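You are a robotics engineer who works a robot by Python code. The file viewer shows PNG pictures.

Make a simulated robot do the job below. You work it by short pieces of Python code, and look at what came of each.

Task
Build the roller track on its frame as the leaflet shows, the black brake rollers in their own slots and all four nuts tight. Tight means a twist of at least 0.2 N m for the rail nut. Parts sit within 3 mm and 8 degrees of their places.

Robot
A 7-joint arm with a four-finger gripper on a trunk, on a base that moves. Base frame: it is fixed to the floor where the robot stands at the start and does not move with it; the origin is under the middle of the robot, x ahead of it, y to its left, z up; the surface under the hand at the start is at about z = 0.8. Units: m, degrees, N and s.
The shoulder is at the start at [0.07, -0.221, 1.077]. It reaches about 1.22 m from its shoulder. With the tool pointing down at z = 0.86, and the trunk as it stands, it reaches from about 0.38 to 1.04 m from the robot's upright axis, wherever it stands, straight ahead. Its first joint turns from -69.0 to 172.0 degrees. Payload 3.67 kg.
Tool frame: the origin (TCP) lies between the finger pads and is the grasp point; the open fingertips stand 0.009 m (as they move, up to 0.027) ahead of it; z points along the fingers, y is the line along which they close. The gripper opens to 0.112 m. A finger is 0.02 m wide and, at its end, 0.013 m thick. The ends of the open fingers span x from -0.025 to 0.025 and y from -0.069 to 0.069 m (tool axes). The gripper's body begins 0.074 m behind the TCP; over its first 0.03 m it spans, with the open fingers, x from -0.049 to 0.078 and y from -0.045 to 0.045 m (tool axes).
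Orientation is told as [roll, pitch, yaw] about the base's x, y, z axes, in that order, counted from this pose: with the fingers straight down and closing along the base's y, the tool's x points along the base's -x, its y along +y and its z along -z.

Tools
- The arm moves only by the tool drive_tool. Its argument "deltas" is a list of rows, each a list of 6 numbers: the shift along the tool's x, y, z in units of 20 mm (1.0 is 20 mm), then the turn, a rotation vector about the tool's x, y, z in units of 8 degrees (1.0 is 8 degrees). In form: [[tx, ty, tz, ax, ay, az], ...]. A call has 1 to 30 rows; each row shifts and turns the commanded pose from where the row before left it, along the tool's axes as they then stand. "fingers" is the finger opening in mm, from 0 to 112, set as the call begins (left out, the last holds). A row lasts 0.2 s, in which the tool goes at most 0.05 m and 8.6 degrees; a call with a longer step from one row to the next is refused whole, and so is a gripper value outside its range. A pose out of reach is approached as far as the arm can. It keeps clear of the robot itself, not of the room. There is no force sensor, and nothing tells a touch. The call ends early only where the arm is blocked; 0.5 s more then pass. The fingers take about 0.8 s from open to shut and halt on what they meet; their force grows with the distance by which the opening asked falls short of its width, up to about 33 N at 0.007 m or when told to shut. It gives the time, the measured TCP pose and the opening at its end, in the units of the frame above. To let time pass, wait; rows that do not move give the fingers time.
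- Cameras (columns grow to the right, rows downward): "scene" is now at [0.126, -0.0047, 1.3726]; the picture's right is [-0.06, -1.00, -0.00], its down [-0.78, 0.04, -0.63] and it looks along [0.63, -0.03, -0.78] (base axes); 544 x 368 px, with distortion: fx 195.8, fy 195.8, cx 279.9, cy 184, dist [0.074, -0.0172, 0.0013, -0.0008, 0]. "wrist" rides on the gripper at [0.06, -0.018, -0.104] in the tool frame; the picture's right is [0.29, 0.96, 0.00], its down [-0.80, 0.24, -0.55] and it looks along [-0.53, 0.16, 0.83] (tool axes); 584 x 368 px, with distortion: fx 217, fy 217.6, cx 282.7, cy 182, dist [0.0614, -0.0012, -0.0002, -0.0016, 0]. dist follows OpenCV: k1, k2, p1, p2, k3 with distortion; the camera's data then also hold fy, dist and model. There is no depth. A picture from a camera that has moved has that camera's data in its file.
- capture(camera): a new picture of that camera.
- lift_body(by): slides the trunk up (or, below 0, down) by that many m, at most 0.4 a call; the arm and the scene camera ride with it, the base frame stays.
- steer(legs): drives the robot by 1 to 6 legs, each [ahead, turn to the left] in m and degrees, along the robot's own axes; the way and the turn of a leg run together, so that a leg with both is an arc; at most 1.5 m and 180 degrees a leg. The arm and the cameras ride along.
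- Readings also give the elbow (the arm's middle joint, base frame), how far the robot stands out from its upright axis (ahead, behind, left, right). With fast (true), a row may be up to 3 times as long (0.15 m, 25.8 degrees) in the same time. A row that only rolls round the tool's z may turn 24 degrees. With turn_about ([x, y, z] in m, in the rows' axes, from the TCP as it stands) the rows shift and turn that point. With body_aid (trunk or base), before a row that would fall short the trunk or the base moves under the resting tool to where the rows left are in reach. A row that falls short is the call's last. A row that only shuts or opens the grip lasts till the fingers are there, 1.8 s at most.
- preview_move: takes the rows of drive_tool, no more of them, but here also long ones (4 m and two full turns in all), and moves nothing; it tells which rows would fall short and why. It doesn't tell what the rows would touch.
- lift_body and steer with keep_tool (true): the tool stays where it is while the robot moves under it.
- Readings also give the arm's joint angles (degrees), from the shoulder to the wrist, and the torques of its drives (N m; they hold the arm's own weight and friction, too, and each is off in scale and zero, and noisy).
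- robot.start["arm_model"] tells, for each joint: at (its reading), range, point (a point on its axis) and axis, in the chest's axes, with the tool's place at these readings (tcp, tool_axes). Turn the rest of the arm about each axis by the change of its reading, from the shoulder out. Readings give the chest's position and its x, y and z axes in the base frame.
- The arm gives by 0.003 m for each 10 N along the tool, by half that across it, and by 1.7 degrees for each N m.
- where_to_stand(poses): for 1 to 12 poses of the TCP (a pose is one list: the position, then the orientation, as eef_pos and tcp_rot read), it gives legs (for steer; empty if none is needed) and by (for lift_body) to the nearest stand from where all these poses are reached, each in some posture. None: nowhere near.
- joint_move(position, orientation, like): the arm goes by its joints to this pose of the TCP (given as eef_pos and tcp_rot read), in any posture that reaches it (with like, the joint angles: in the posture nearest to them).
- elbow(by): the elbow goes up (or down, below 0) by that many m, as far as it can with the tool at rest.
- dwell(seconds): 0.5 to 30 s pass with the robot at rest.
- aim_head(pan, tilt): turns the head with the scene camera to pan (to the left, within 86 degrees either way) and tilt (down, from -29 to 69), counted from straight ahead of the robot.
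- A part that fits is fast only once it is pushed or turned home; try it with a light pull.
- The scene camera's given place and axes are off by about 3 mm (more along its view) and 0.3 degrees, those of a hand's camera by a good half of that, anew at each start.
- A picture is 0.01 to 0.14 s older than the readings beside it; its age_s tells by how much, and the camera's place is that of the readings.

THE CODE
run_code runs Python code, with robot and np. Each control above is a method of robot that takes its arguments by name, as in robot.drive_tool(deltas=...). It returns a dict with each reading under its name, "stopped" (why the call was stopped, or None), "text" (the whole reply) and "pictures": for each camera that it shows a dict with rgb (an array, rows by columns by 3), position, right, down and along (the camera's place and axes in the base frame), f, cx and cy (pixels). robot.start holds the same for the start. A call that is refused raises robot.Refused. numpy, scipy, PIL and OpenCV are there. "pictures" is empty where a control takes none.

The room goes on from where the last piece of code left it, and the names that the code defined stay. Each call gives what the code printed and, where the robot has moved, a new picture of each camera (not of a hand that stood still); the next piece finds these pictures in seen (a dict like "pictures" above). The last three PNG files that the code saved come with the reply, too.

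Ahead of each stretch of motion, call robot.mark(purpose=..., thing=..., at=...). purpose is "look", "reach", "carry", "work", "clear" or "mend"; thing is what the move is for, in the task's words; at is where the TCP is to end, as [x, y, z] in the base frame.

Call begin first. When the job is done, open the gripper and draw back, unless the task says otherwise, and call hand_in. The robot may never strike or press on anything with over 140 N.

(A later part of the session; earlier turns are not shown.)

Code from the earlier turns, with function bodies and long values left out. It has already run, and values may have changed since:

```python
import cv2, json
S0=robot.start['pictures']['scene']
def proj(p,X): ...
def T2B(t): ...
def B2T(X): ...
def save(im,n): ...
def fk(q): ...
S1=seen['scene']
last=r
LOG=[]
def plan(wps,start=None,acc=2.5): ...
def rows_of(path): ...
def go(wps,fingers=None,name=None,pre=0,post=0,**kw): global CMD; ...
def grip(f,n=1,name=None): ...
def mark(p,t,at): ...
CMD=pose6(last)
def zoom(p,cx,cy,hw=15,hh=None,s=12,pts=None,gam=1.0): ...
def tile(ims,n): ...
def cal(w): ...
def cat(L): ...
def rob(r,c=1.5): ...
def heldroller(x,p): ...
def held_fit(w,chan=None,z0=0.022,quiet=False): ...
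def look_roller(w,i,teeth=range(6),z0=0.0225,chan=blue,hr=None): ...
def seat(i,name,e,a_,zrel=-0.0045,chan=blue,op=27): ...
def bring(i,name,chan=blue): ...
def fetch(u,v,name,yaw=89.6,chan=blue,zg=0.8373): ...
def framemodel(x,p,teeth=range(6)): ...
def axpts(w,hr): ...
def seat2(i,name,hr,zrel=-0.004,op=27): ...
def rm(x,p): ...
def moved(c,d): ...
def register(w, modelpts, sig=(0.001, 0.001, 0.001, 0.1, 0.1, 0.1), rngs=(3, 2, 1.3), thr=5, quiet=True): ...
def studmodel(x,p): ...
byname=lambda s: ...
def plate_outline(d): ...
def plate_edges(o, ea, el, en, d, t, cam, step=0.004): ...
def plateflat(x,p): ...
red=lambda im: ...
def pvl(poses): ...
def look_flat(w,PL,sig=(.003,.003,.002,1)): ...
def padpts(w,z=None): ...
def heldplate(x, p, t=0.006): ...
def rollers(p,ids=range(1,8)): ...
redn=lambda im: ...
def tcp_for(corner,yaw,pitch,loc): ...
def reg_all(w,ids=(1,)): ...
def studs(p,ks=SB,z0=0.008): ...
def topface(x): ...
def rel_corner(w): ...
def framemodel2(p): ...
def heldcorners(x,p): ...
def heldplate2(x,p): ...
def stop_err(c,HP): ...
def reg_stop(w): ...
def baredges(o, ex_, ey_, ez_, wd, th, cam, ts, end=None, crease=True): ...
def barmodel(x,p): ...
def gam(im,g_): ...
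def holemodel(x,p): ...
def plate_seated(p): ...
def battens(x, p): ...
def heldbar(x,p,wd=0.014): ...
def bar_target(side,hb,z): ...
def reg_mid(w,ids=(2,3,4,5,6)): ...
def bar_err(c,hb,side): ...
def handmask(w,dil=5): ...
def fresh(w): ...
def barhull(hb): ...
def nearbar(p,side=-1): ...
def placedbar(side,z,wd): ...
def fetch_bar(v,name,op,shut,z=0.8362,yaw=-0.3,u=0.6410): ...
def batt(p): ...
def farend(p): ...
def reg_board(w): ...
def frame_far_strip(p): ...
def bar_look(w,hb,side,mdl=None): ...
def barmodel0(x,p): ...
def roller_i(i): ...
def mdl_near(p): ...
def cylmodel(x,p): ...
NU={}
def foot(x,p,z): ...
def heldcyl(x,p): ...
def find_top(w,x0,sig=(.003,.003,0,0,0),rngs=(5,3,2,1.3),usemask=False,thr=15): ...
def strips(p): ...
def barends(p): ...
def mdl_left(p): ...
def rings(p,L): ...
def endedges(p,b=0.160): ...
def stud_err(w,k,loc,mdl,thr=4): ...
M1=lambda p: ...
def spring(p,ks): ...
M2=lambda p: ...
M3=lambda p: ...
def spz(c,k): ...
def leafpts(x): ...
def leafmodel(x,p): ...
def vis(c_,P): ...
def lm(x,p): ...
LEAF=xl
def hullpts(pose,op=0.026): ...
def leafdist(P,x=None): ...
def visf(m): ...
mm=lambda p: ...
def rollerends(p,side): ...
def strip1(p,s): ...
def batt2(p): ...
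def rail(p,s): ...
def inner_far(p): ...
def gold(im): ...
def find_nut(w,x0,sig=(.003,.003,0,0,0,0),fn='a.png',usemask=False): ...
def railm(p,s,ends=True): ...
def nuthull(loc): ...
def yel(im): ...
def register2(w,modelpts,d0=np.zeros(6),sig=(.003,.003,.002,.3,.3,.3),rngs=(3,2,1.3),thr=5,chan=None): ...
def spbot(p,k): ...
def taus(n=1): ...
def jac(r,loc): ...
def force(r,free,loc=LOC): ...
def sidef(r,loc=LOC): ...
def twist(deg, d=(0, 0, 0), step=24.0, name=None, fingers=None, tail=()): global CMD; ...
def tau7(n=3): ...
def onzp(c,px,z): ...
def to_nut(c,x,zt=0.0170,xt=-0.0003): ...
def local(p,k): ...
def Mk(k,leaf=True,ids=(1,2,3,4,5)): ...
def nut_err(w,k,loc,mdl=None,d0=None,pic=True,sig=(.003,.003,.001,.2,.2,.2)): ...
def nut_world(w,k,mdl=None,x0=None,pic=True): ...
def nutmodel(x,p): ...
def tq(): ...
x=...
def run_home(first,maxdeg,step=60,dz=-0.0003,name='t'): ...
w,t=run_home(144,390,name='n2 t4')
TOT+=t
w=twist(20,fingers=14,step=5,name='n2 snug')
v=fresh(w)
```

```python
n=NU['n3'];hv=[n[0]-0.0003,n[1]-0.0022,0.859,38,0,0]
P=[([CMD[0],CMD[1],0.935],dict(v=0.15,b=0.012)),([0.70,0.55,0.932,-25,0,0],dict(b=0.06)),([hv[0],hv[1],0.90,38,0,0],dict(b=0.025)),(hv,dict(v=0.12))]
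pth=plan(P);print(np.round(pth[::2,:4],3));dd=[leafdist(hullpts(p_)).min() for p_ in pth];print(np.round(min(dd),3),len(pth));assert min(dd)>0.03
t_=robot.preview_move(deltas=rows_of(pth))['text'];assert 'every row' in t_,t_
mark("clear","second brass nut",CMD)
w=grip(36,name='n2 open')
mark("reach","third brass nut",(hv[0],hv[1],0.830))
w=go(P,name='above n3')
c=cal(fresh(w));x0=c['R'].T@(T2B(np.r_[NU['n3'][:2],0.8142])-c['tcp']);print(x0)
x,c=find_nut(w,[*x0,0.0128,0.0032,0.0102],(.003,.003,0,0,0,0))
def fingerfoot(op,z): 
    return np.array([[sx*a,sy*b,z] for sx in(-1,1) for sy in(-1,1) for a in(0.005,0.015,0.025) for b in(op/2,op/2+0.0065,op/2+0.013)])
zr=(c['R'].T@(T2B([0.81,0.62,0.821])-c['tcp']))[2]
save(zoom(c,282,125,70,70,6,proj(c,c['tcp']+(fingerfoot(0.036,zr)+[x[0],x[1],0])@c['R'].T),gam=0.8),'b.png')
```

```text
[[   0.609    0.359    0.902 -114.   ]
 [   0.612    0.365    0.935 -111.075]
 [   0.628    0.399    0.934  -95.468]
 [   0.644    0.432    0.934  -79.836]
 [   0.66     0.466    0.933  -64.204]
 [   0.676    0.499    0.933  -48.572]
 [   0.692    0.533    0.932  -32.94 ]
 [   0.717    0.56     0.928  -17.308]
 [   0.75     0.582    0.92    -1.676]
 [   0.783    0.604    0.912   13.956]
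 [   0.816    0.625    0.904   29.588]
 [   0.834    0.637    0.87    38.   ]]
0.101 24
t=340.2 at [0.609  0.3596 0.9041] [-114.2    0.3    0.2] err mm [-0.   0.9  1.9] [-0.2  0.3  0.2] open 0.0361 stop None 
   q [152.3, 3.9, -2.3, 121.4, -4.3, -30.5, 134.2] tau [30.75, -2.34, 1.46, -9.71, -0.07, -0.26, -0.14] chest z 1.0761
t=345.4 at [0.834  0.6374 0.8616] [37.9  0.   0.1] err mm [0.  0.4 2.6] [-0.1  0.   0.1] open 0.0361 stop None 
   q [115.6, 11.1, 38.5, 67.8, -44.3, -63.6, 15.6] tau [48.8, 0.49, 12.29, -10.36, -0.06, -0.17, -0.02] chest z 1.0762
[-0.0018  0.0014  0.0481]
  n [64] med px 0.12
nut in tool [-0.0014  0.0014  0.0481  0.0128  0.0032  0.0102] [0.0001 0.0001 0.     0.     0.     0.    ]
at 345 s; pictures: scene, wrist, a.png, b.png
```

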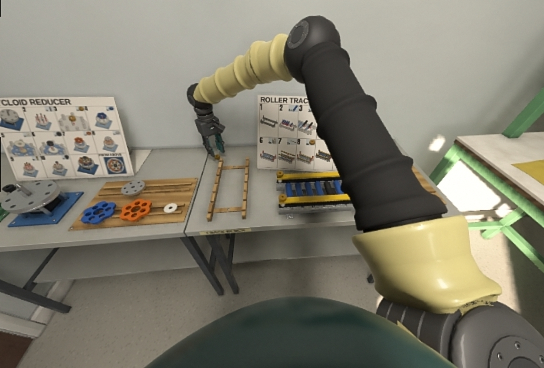

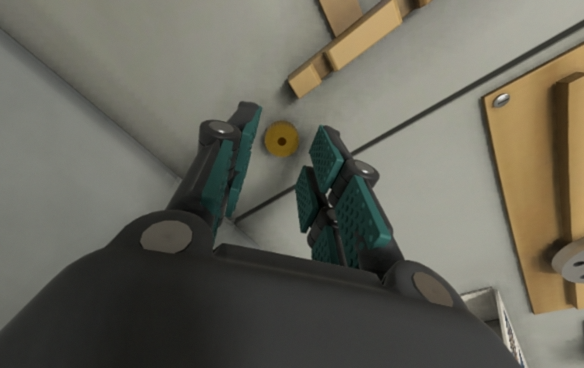

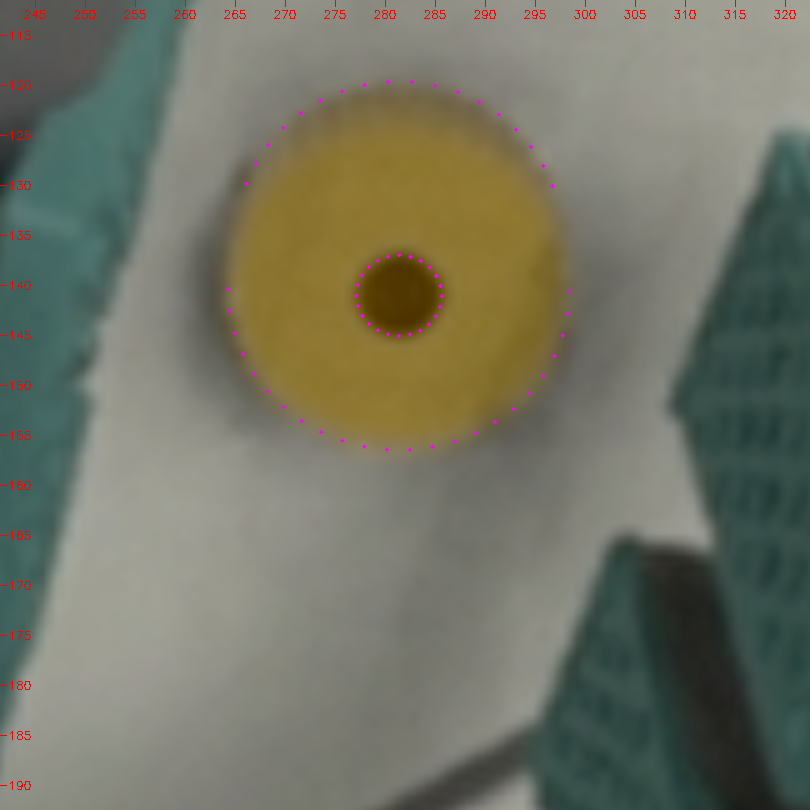

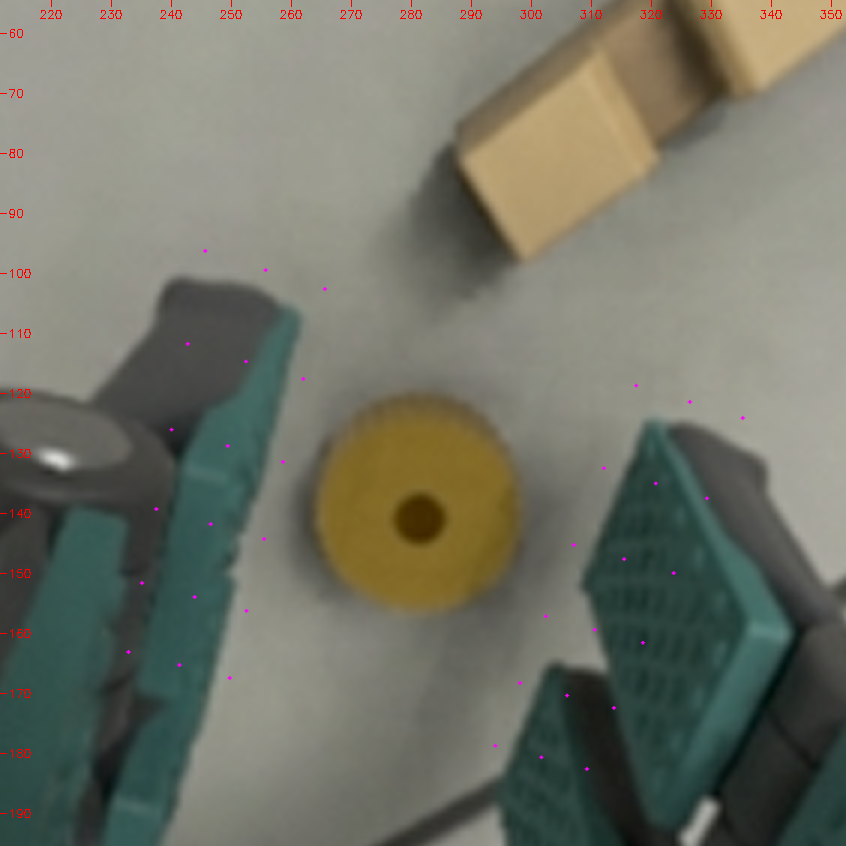

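```python
w=go([(to_nut(c,x,zt=0.0172),dict(v=0.05))],name='at n3')
x,c=find_nut(w,[0,0,0.0170,0.0128,0.0032,0.0102],(.003,.003,0,0,0,0),fn='b.png')
assert np.hypot(x[0],x[1])<0.002
w=grip(14,name='grip n3')
x,c=find_nut(w,[x[0],0,0.0170,0.0128,0.0032,0.0102],(.003,.003,0,0,0,0),usemask=True)
base=[[CMD[0],CMD[1],0.90,38,0,0],[0.66,0.50,0.94,90,0,0],[0.55,0.28,0.94,130,0,0]]
for y0 in (160,180,190,200,210):
    print(y0,end=' ');pvl(base+[[0.491,0.059,0.91,y0,0,0]])
for y1 in (-150,-170,-190,-210):
    print(y1,end=' ');pvl([[CMD[0],CMD[1],0.90,38,0,0],[0.55,0.28,0.94,38,0,0],[0.491,0.059,0.91,38,0,0],[0.491,0.059,0.91,-90,0,0],[0.491,0.059,0.91,y1,0,0]])
```

```text
t=346.8 at [0.8331 0.6399 0.8306] [37.9  0.   0.1] err mm [-0.9  1.1  2.5] [-0.1  0.   0.1] open 0.0361 stop None 
   q [113.7, 10.4, 37.6, 67.5, -44.4, -61.4, 15.8] tau [49.21, 0.94, 11.65, -10.3, -0.12, -0.18, -0.04] chest z 1.0762
  n [65] med px 0.1
nut in tool [-0.0005 -0.0014  0.017   0.0128  0.0032  0.0102] [0.0001 0.0001 0.     0.     0.     0.    ]
t=347.6 at [0.8335 0.6397 0.8302] [37.9  0.   0.1] err mm [-0.5  0.9  2.1] [-0.1  0.   0.1] open 0.0236 stop None 
   q [113.7, 10.4, 37.6, 67.4, -44.4, -61.4, 15.7] tau [48.91, 0.62, 11.77, -10.42, -0.07, -0.27, -0.03] chest z 1.0762
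  n [43] med px 0.09
nut in tool [-0.0009 -0.      0.017   0.0128  0.0032  0.0102] [0.0001 0.0001 0.     0.     0.     0.    ]
160 every row is in reach
180 every row is in reach
190 every row is in reach
200 every row is in reach
210 every row is in reach
-150 every row is in reach
-170 every row is in reach
-190 every row is in reach
-210 every row is in reach
at 348 s; pictures: scene, wrist, b.png, a.png
```

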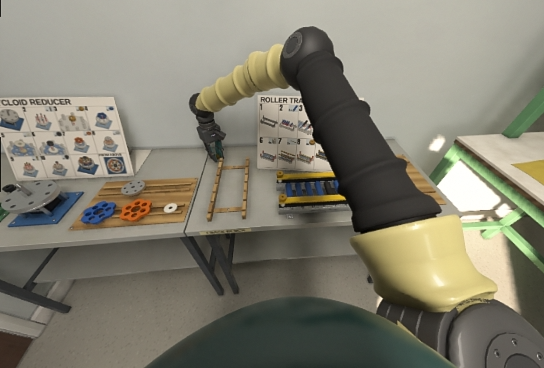

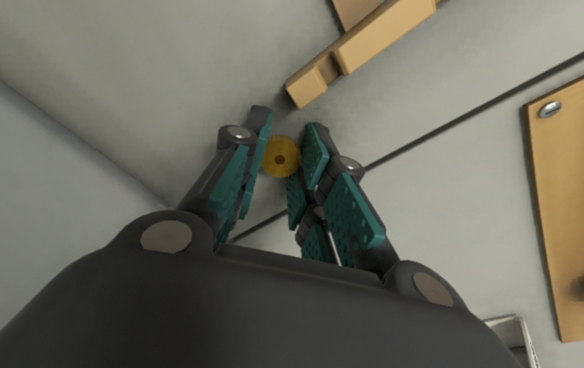

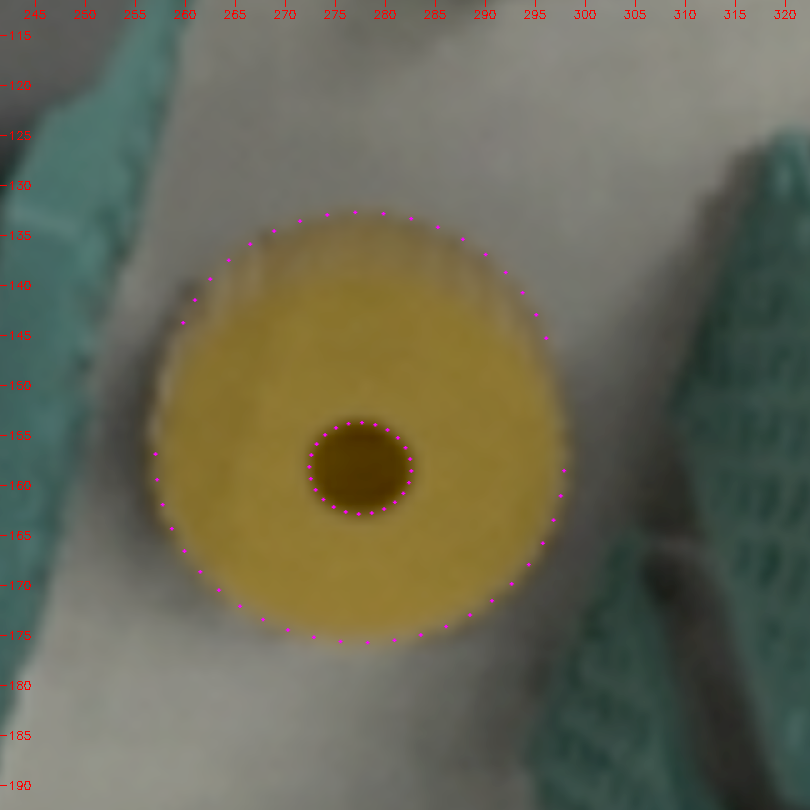

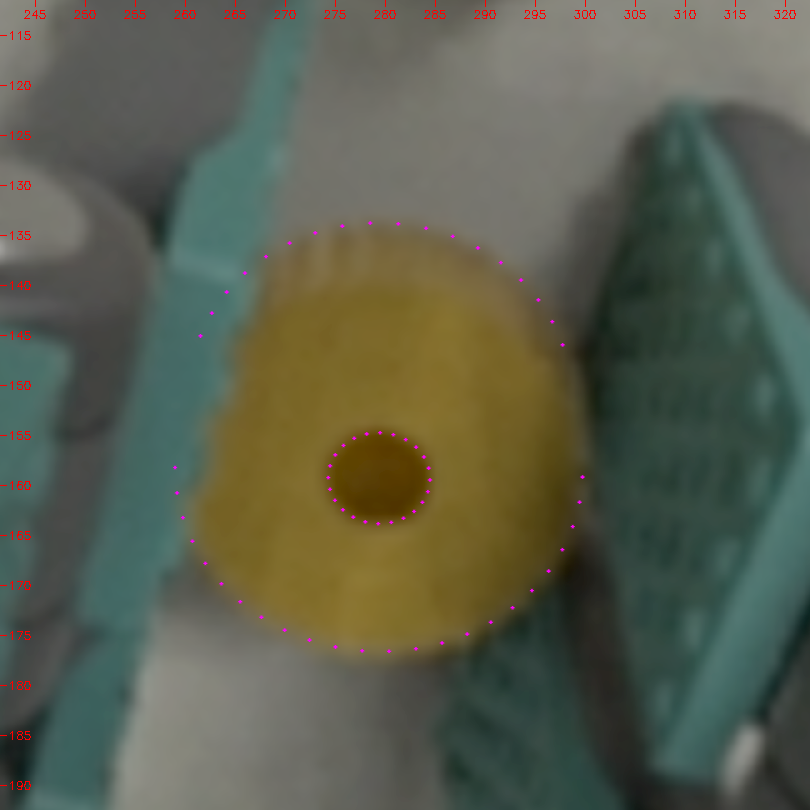

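```python
s=robot.capture(camera='scene')['pictures']['scene']
for z in (0.75,0.85,0.95): print(z,[np.round(B2T(onzp(s,px,z)),2) for px in ((457,137),(543,135),(543,205),(507,134))])
save(cv2.resize(S0['rgb'],None,fx=2,fy=2),'a.png');save(cv2.resize(S1['rgb'],None,fx=2,fy=2),'b.png')
for l in LOG:
    if l['name'] in('n2 back3','n1 back4','hover sp2','hover sp4','at rail2'):
        pts=fk(np.array(l['q']))[2];C=np.array(last['chest axes']).T;print(l['name'],l['q'],np.round(B2T(pts[3]@C.T+np.array(last['chest position'])),3))
```

```text
0.75 [array([ 0.98, -0.68,  0.75]), array([ 0.95, -1.14,  0.75]), array([ 0.49, -0.66,  0.75]), array([ 0.98, -0.96,  0.75])]
0.85 [array([ 0.84, -0.51,  0.85]), array([ 0.81, -0.9 ,  0.85]), array([ 0.43, -0.49,  0.85]), array([ 0.84, -0.75,  0.85])]
0.95 [array([ 0.69, -0.34,  0.95]), array([ 0.67, -0.65,  0.95]), array([ 0.36, -0.32,  0.95]), array([ 0.69, -0.53,  0.95])]
hover sp2 [166.8, 12.8, -37.7, 136.2, -4.4, -25.9, 74.9] [0.259 0.126 1.559]
hover sp4 [164.9, 25.6, -26.9, 121.1, -25.2, -35.9, 7.6] [0.303 0.033 1.514]
at rail2 [156.0, 38.5, -45.8, 100.5, -10.2, -36.0, -27.7] [ 0.368 -0.055  1.423]
n1 back4 [145.1, 46.2, 32.7, 136.1, -71.3, -58.8, -130.1] [ 0.427 -0.052  1.366]
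n2 back3 [132.8, 51.7, 43.3, 121.3, -72.9, -68.8, -153.9] [ 0.466 -0.07   1.289]
at 348 s; pictures: a.png, b.png
```

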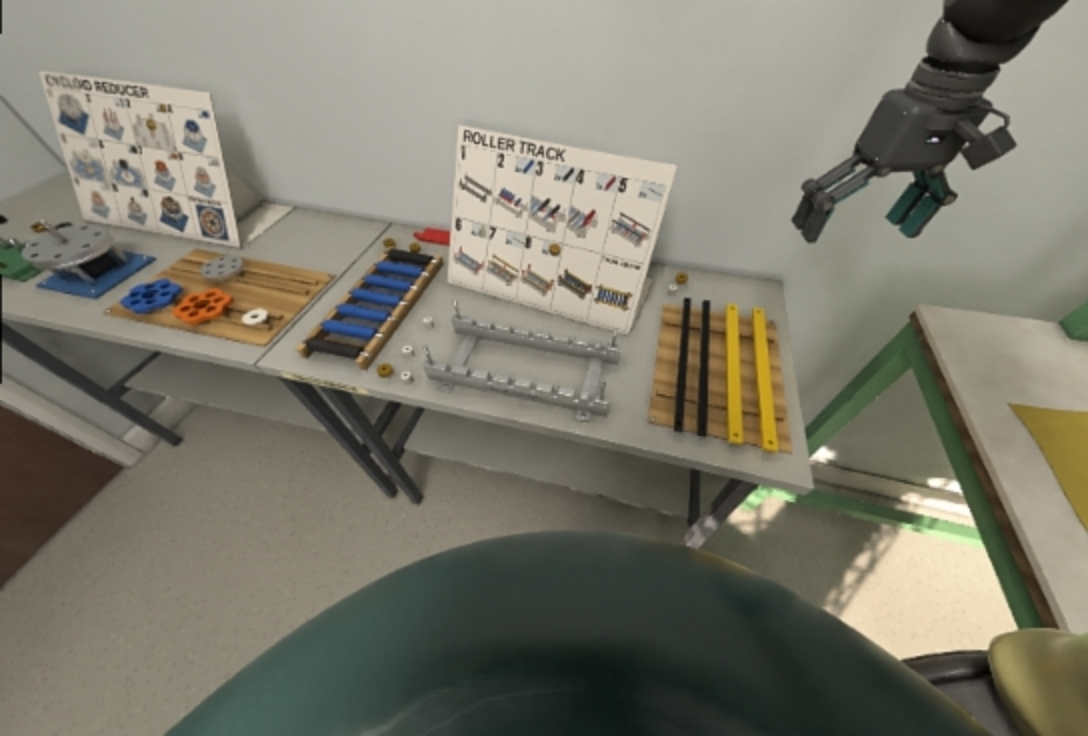

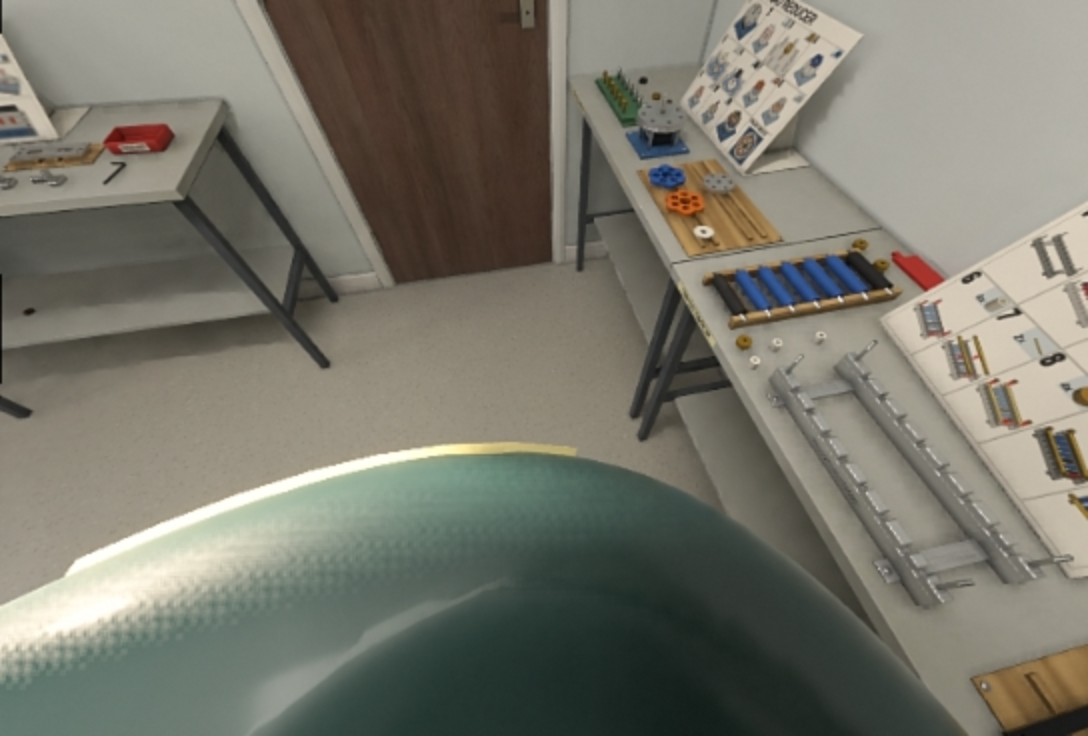

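```python
LOC=[-0.0007,0.0,0.0332]
hv=[0.4905,0.0588,0.9180,190,0,0]
P=[([CMD[0],CMD[1],0.865],dict(v=0.1,b=0.006)),([CMD[0]-0.03,CMD[1]-0.02,0.93,52],dict(b=0.04)),([0.62,0.47,0.945,105],dict(b=0.1)),([hv[0],hv[1],0.934,hv[3]],dict(v=0.22,b=0.01)),(hv,dict(v=0.04))]
pth=plan(P);print(np.round(pth[::3,:4],3));dd=[leafdist(hullpts(p_)).min() for p_ in pth];print(np.round(min(dd),3),len(pth));assert min(dd)>0.03
rows=rows_of(pth);assert len(rows)<=30
t_=robot.preview_move(deltas=rows)['text'];assert 'every row' in t_,t_
mark("carry","third brass nut",(hv[0],hv[1],0.906))
w=go(P,name='hover n3')
x,c=find_nut(w,[-0.0008,0,0.0170,0.0128,0.0032,0.0102],(.003,.003,0,0,0,0),usemask=True)
MR=lambda k,leaf=False: visf(lambda p:cat([railm(p,1),railm(p,-1),rollers(p,(3,4,5,6)),local(p,k),plate_seated(p)]+([leafmodel(LEAF,p)] if leaf else [])))
e,c=nut_err(w,'NR',LOC,MR('NR'))
```

```text
[[  0.834   0.639   0.828  38.   ]
 [  0.825   0.633   0.884  42.2  ]
 [  0.757   0.581   0.934  65.531]
 [  0.676   0.515   0.94   88.936]
 [  0.612   0.431   0.943 112.342]
 [  0.573   0.321   0.941 135.747]
 [  0.537   0.208   0.938 159.152]
 [  0.502   0.095   0.935 182.556]
 [  0.49    0.059   0.918 190.   ]]
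0.097 25
t=352.9 at [0.4894 0.0582 0.9171] [189.9  -0.1  -0.2] err mm [-1.1 -0.6 -0.9] [-0.1 -0.1 -0.2] open 0.0236 stop None 
   q [139.6, 105.4, 57.0, 136.2, -86.8, -109.0, -134.6] tau [11.0, -27.94, 15.75, -3.25, 0.0, -0.17, -0.06] chest z 1.0774
  n [44] med px 0.07
nut in tool [-0.0006 -0.0001  0.017   0.0128  0.0032  0.0102] [0.0001 0.0001 0.     0.     0.     0.    ]
  n [49] med px 0.09
  n [106] med px 0.11
nut bottom - stud tip mm [-1.1 -0.6 -0.5] lean [ 0.25 -0.24] true-cmd [ 0.3  0.  -2. ] d [ 0.5 -1.3 -1.6] [0.08 0.08 0.01]
at 353 s; pictures: scene, wrist, b.png, a.png
```

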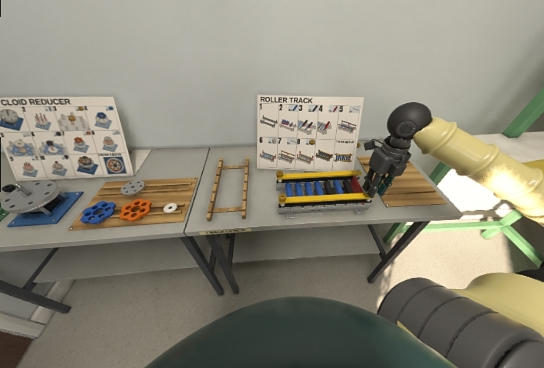

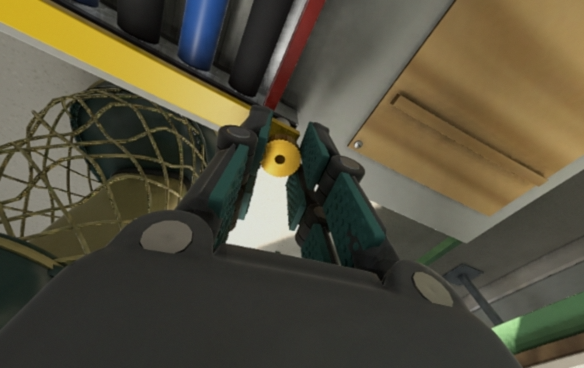

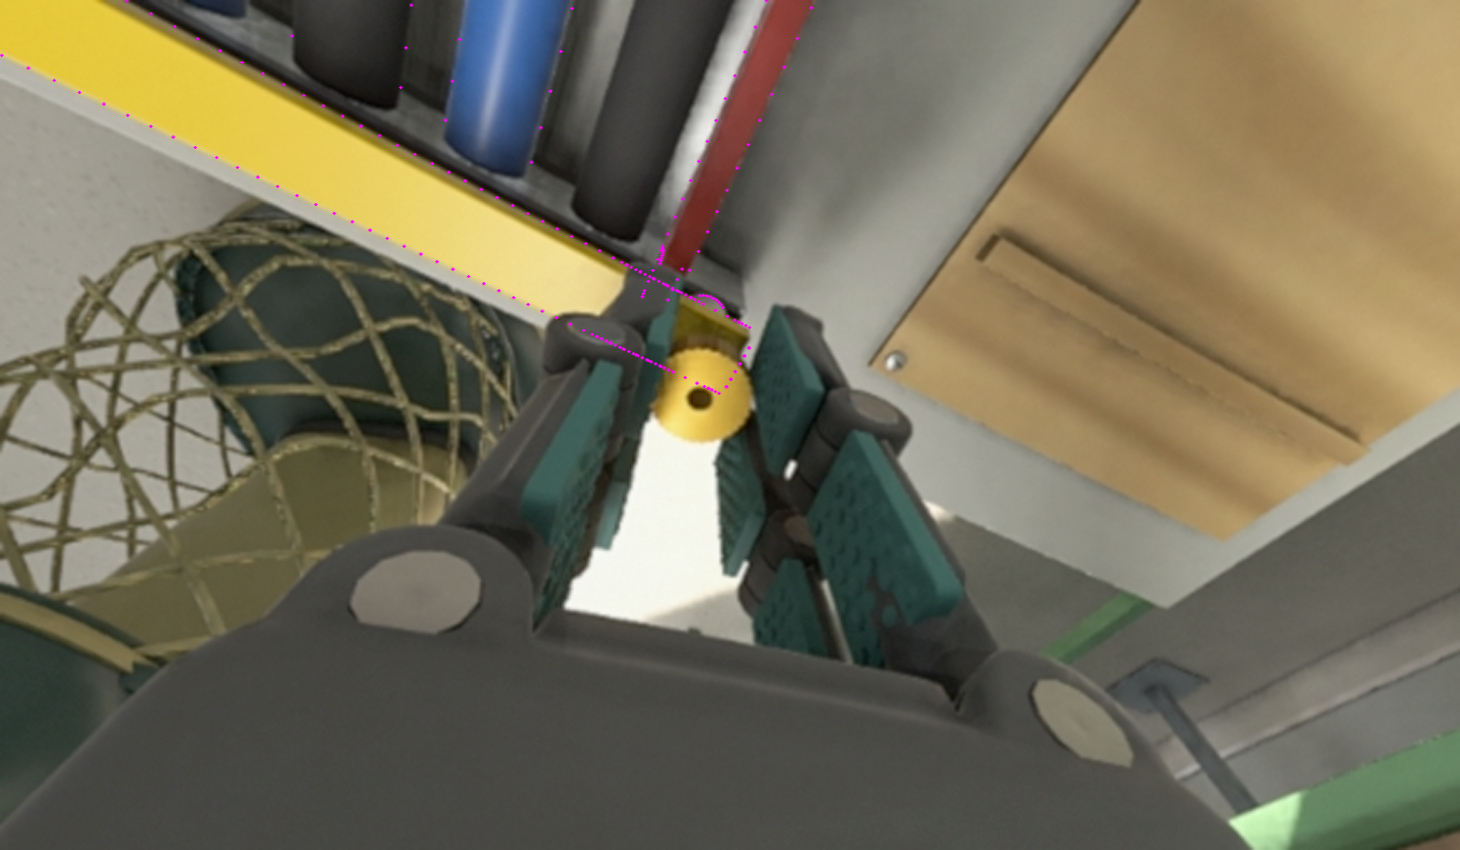

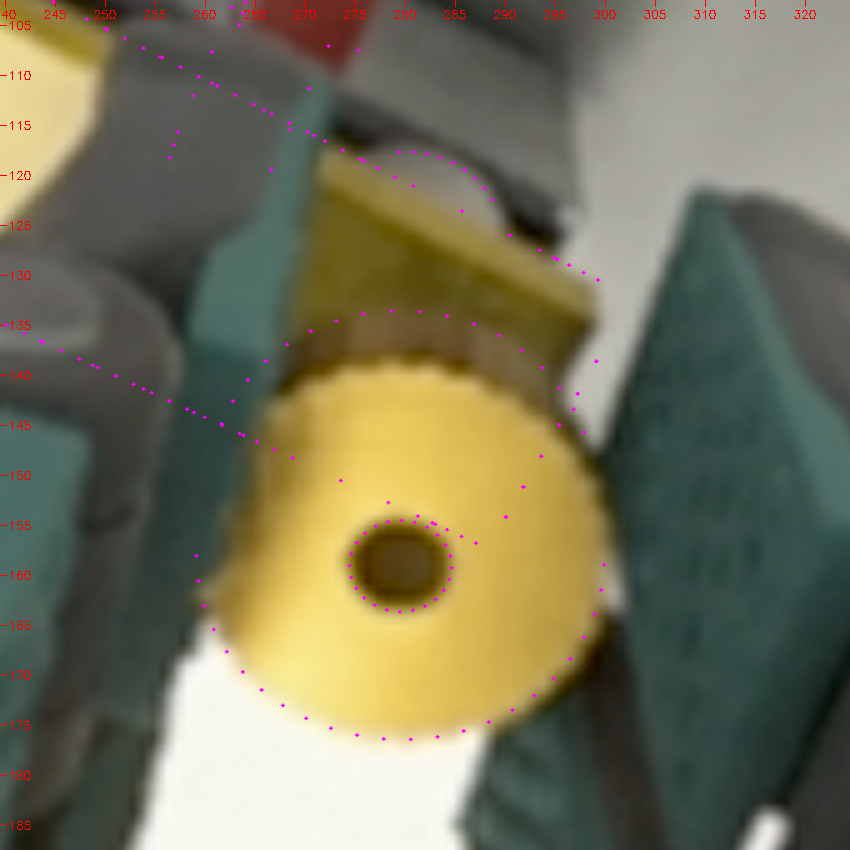

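```python
print('elbow T',np.round(B2T(np.array(last['elbow'])),3),last['stands out'],last["joints allow a turn about the tool's z of"])
w=go([([CMD[0]+0.0010,CMD[1]+0.0003,CMD[2]+0.0003],dict(v=0.02))],name='hover n3b')
e,c=nut_err(w,'NR',LOC,MR('NR'))
```

```text
elbow T [ 0.203 -0.295  0.979] [0.496, 0.28, 0.3, 0.82] [300.0, -30.0]
t=353.5 at [0.4938 0.0603 0.918 ] [189.9  -0.1  -0.2] err mm [ 2.3  1.2 -0.3] [-0.1 -0.1 -0.2] open 0.0236 stop None 
   q [139.6, 105.1, 56.9, 136.0, -86.8, -108.8, -134.5] tau [10.9, -27.44, 15.74, -3.32, -0.03, -0.19, -0.01] chest z 1.0774
  n [49] med px 0.11
  n [109] med px 0.14
nut bottom - stud tip mm [0.8 0.3 0.1] lean [ 0.23 -0.29] true-cmd [ 1.2  0.6 -1.7] d [-0.8 -1.3 -1.6] [ 0.13  0.08 -0.03]
at 354 s; pictures: scene, wrist, b.png, a.png
```

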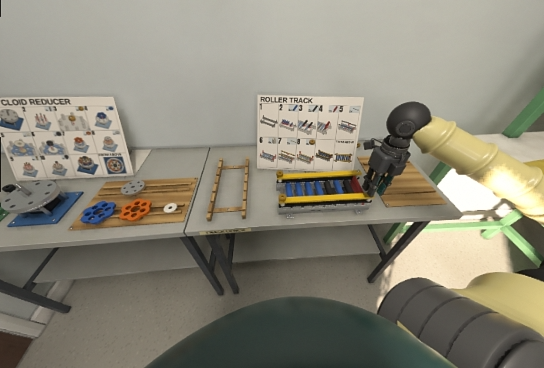

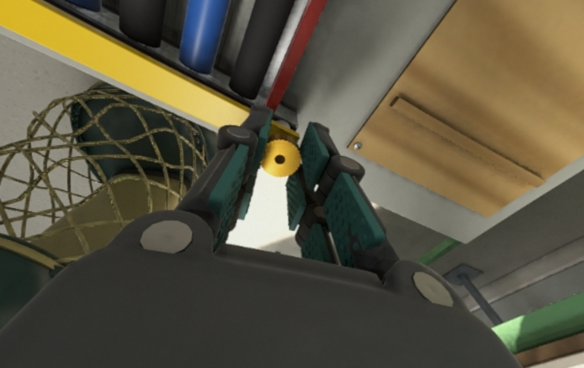

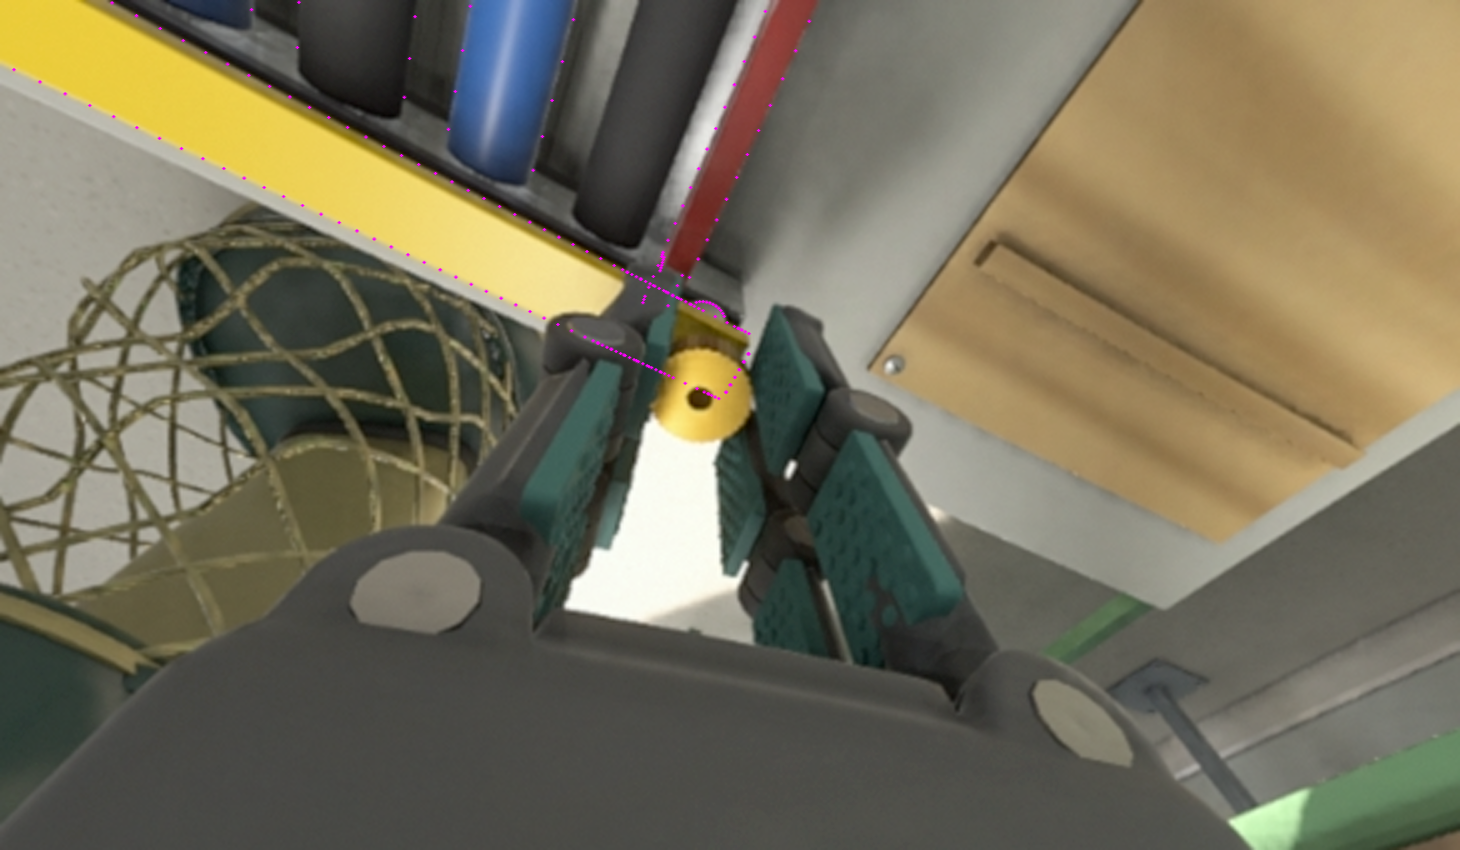

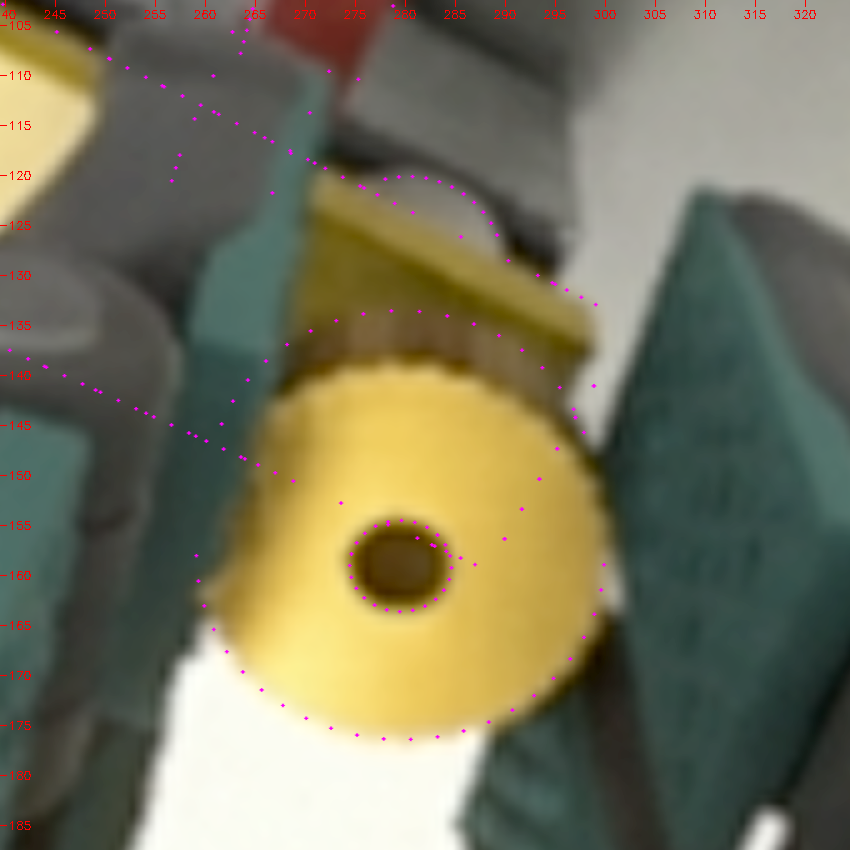

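```python
w=go([([CMD[0]-0.0003,CMD[1]-0.0002,CMD[2]-0.0003],dict(v=0.02,b=0.0002)),([CMD[0]-0.0003,CMD[1]-0.0002,0.9140],dict(v=0.015))],name='n3 on')
e,c=nut_err(w,'NR',LOC,MR('NR'),pic=False);print('side',np.round(sidef(last),1))
assert e[2]<-0.0028
w=go([([CMD[0],CMD[1],0.9074],dict(v=0.02))],name='n3 on2')
e,c=nut_err(w,'NR',LOC,MR('NR'),pic=False);print('side',np.round(sidef(last),1))
for a in (336,360,384,408): print(a,robot.preview_move(deltas=[[0,0,0,0,0,3.]]*(a//24))['text'][:200])
```

```text
t=354.4 at [0.4913 0.0597 0.9142] [189.9  -0.1  -0.3] err mm [0.1 0.8 0.2] [-0.1 -0.1 -0.3] open 0.0236 stop None 
   q [139.3, 105.6, 56.7, 136.2, -87.2, -108.6, -134.8] tau [10.06, -27.01, 15.66, -3.3, -0.18, -0.38, -0.11] chest z 1.0774
  n [47] med px 0.09
  n [105] med px 0.13
nut bottom - stud tip mm [-0.2 -0.4 -3.9] lean [ 0.27 -0.35] true-cmd [ 0.5  0.1 -1.4] d [-0.3 -1.4 -1.5] [0.1  0.11 0.06]
side [ 0.1 -0.7]
t=355.1 at [0.4902 0.0594 0.9076] [189.9  -0.1  -0.5] err mm [-1.   0.5  0.2] [-0.1 -0.1 -0.5] open 0.0236 stop None 
   q [138.9, 105.9, 56.2, 136.3, -87.8, -108.0, -135.1] tau [11.13, -27.75, 16.84, -4.06, -0.8, -0.68, -0.08] chest z 1.0773
  n [45] med px 0.1
  n [100] med px 0.14
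nut bottom - stud tip mm [ -0.6   0.  -10.7] lean [ 0.37 -0.5 ] true-cmd [ 0.2  0.4 -1.6] d [ 0.6 -1.2 -1.5] [0.09 0.1  0.02]
side [ 1.5 -3.1]
336 would fall short: row 13, 14 (row 13: joint 7 at its end (1 is at the shoulder); short by 0.0 m and 4.0 degrees; another posture of the arm reaches the last pose; with body_aid the robot looks for a p
360 would fall short: row 13, 14, 15 (row 13: joint 7 at its end (1 is at the shoulder); short by 0.0 m and 4.0 degrees; another posture of the arm reaches the last pose; with body_aid the robot looks for
384 would fall short: row 13, 14, 15, 16 (row 13: joint 7 at its end (1 is at the shoulder); short by 0.0 m and 4.0 degrees; another posture of the arm reaches the last pose; with body_aid the robot looks
408 would fall short: row 13, 14, 15, 16, 17 (row 13: joint 7 at its end (1 is at the shoulder); short by 0.0 m and 4.0 degrees; another posture of the arm reaches the last pose; with body_aid the robot l
at 355 s; pictures: scene, wrist
```

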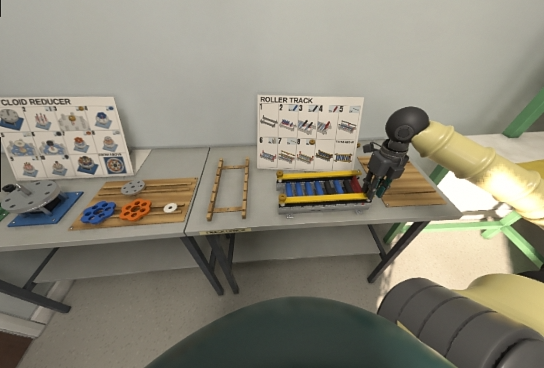

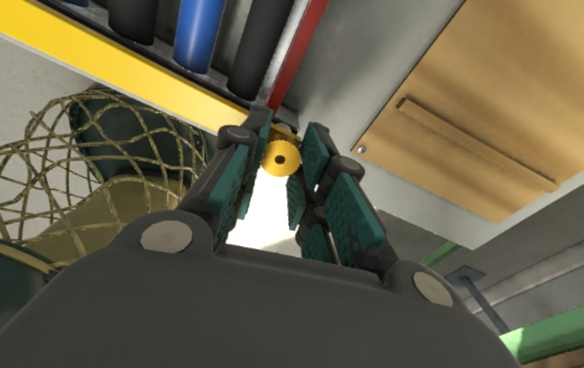

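```python
mark("work","third brass nut",(CMD[0],CMD[1],0.904))
w=twist(128,(0,0.0003,-0.0018),name='n3 t1');TOT=128
print('side',np.round(sidef(last),1),last["joints allow a turn about the tool's z of"],np.round(B2T(np.array(last['elbow'])),3))
for a in (144,168,192,240,264): print(a,robot.preview_move(deltas=[[0,0,0,0,0,3.]]*(a//24))['text'][:150])
```

```text
t=356.8 at [0.4906 0.0597 0.907 ] [61.9 -0.5 -0.2] err mm [-0.6  0.5  1.4] [-0.1 -0.5 -0.2] open 0.0236 stop None 
   q [137.3, 105.5, 57.8, 136.4, -87.8, -107.4, -7.0] tau [8.68, -24.96, 13.91, -2.57, 0.26, -0.72, -0.04] chest z 1.0734
side [-2.1 -0.7] [170.0, -160.0] [ 0.201 -0.292  0.98 ]
144 every row is in reach
168 every row is in reach
192 would fall short: row 8 (row 8: joint 7 at its end (1 is at the shoulder); short by 0.0 m and 12.0 degrees; another posture of the arm reaches the las
240 would fall short: row 8, 9, 10 (row 8: joint 7 at its end (1 is at the shoulder); short by 0.0 m and 12.0 degrees; another posture of the arm reaches 
264 would fall short: row 8, 9, 10, 11 (row 8: joint 7 at its end (1 is at the shoulder); short by 0.0 m and 12.0 degrees; another posture of the arm reac
at 357 s; pictures: scene, wrist
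```

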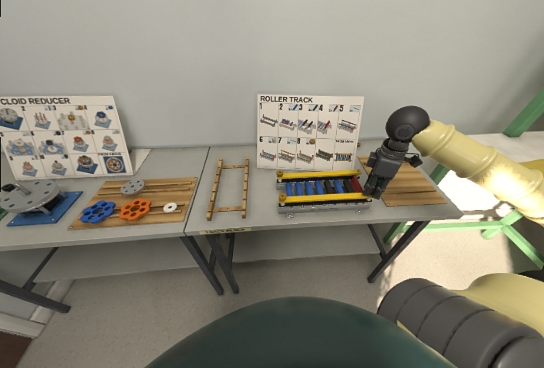

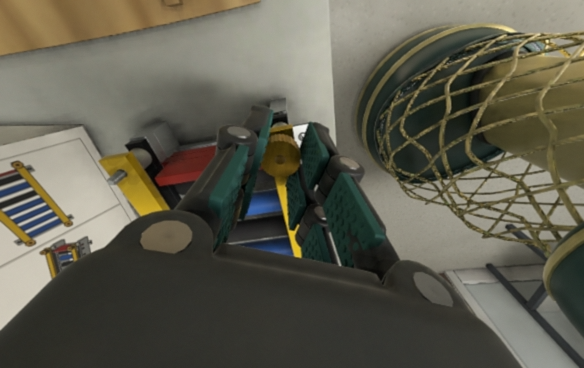

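```python
w=twist(168,name='n3 t2');TOT+=168
print('side',np.round(sidef(last),1))
w=twist(-324,fingers=36,name='n3 back1')
x,c=nut_world(w,'NR',MR('NR'))
```

```text
t=358.6 at [0.4914 0.0602 0.9061] [-106.1    0.1    0. ] err mm [0.2 1.  0.5] [-0.1  0.1  0. ] open 0.0236 stop None 
   q [136.4, 105.3, 58.2, 136.4, -87.9, -107.2, 161.1] tau [9.86, -25.7, 15.06, -2.82, -0.16, 0.74, -0.08] chest z 1.0747
side [2.5 2.9]
t=362.5 at [0.4917 0.06   0.9045] [-141.8    0.2   -0.2] err mm [ 0.5  0.8 -1.1] [ 0.2  0.2 -0.2] open 0.0359 stop None 
   q [137.3, 105.5, 57.4, 136.3, -88.0, -107.3, -163.4] tau [9.79, -26.54, 15.55, -2.94, -0.03, -0.19, -0.02] chest z 1.0744
  n [47] med px 0.25
  n [117] med px 0.14
  n [60] med px 0.1
nut top - stud tip mm [ 0.37 -0.31  5.78] [0.15 0.2  0.44] in tool [-1.5 -0.3 15.3] true-cmd [ 1.6  0.5 -1.2]
at 362 s; pictures: scene, wrist, a.png
```

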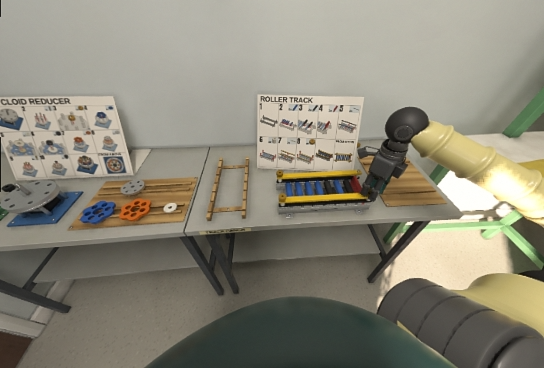

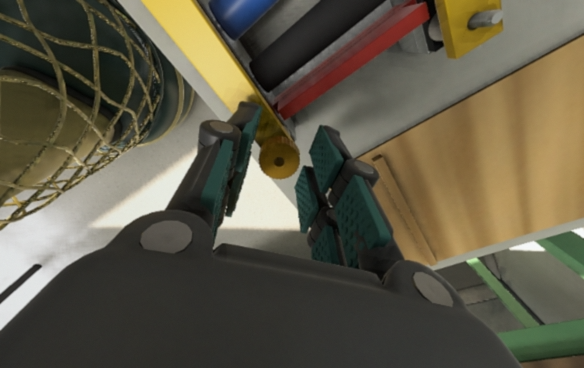

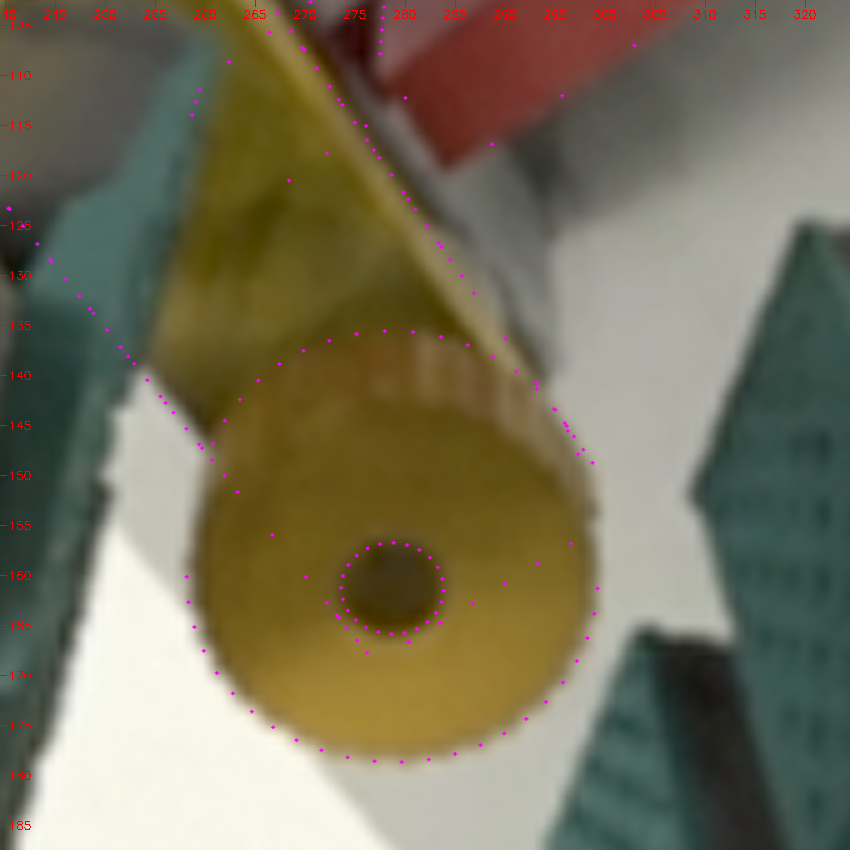

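```python
for i,d_ in enumerate([(-0.0006,-0.0004,-0.0003),(0,0,-0.0006),(0,0,-0.0006)]):
    w=twist(324,d_,fingers=17.5,name='n3 t%d'%(i+3));TOT+=324
    print(TOT,'side',np.round(sidef(last),1))
    if tq()>0.15: break
    w=twist(-324,fingers=36,name='n3 back%d'%(i+2))
    x,c=nut_world(w,'NR',MR('NR'),x0=[0,0,0.005-0.001*i],pic=False)
save(tile([zoom(l,282,148,28,28,7,gam=0.7) for l in LOG if l['name'] and l['name'].startswith('n3 back')],4),'b.png')
```

```text
t=366.5 at [0.4903 0.0597 0.9052] [-106.     0.1    0.1] err mm [-0.3  0.9 -0.1] [0.  0.1 0.1] open 0.0236 stop None 
   q [135.0, 105.1, 59.5, 136.4, -87.8, -106.7, 161.0] tau [10.68, -25.4, 16.73, -2.94, -0.2, 0.26, -0.03] chest z 1.0728
620 side [1.6 1.3]
t=370.3 at [0.4905 0.0583 0.9048] [-142.    -0.    -0.2] err mm [-0.1 -0.5 -0.5] [ 0.  -0.  -0.2] open 0.0351 stop None 
   q [138.7, 105.8, 56.2, 136.3, -88.0, -108.0, -163.1] tau [10.05, -26.76, 15.52, -2.91, -0.02, -0.15, -0.04] chest z 1.0755
  n [47] med px 0.21
  n [110] med px 0.15
  n [56] med px 0.09
nut top - stud tip mm [ 0.28 -0.43  4.66] [0.16 0.2  0.46] in tool [-0.7  0.2 17.2] true-cmd [ 1.2  0.7 -0.1]
t=374.3 at [0.4919 0.0597 0.9049] [-106.3    0.2    0.2] err mm [1.3 0.9 0.2] [-0.3  0.2  0.2] open 0.0228 stop None 
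   q [137.2, 105.9, 56.8, 136.6, -88.9, -107.0, 161.1] tau [9.5, -25.83, 16.01, -2.38, 0.11, -1.22, -0.07] chest z 1.0799
944 side [-2.7 -2.7]
t=378.1 at [0.4919 0.0606 0.9052] [-142.     0.3   -0.2] err mm [1.3 1.8 0.5] [ 0.   0.3 -0.2] open 0.0358 stop None 
   q [137.7, 105.8, 56.9, 136.5, -88.3, -107.4, -163.3] tau [10.38, -25.97, 15.79, -2.71, -0.08, -0.21, -0.03] chest z 1.0776
  n [47] med px 0.31
  n [112] med px 0.14
  n [61] med px 0.15
nut top - stud tip mm [ 0.31 -0.29  3.95] [0.15 0.2  0.45] in tool [-1.1  0.2 17.1] true-cmd [ 1.4  1.  -0.3]
t=382.0 at [0.4902 0.0591 0.9041] [-106.2    0.2    0.1] err mm [-0.4  0.3  0. ] [-0.2  0.2  0.1] open 0.023 stop None 
   q [136.6, 105.6, 57.7, 136.5, -88.4, -107.0, 161.0] tau [9.48, -25.69, 16.31, -2.56, 0.07, -1.1, -0.17] chest z 1.0762
1268 side [-2.3 -2.4]
t=385.9 at [0.4899 0.0599 0.9035] [-142.2    0.1   -0.4] err mm [-0.7  1.1 -0.6] [-0.2  0.1 -0.4] open 0.0359 stop None 
   q [137.3, 105.6, 57.5, 136.3, -87.8, -107.5, -163.0] tau [9.84, -25.93, 15.81, -2.64, -0.09, -0.22, -0.04] chest z 1.0731
  n [47] med px 0.27
  n [106] med px 0.15
  n [65] med px 0.15
nut top - stud tip mm [ 0.3  -0.38  2.9 ] [0.15 0.19 0.44] in tool [-0.4  0.2 16.9] true-cmd [ 1.   0.4 -0.9]
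at 386 s; pictures: scene, wrist, b.png
```

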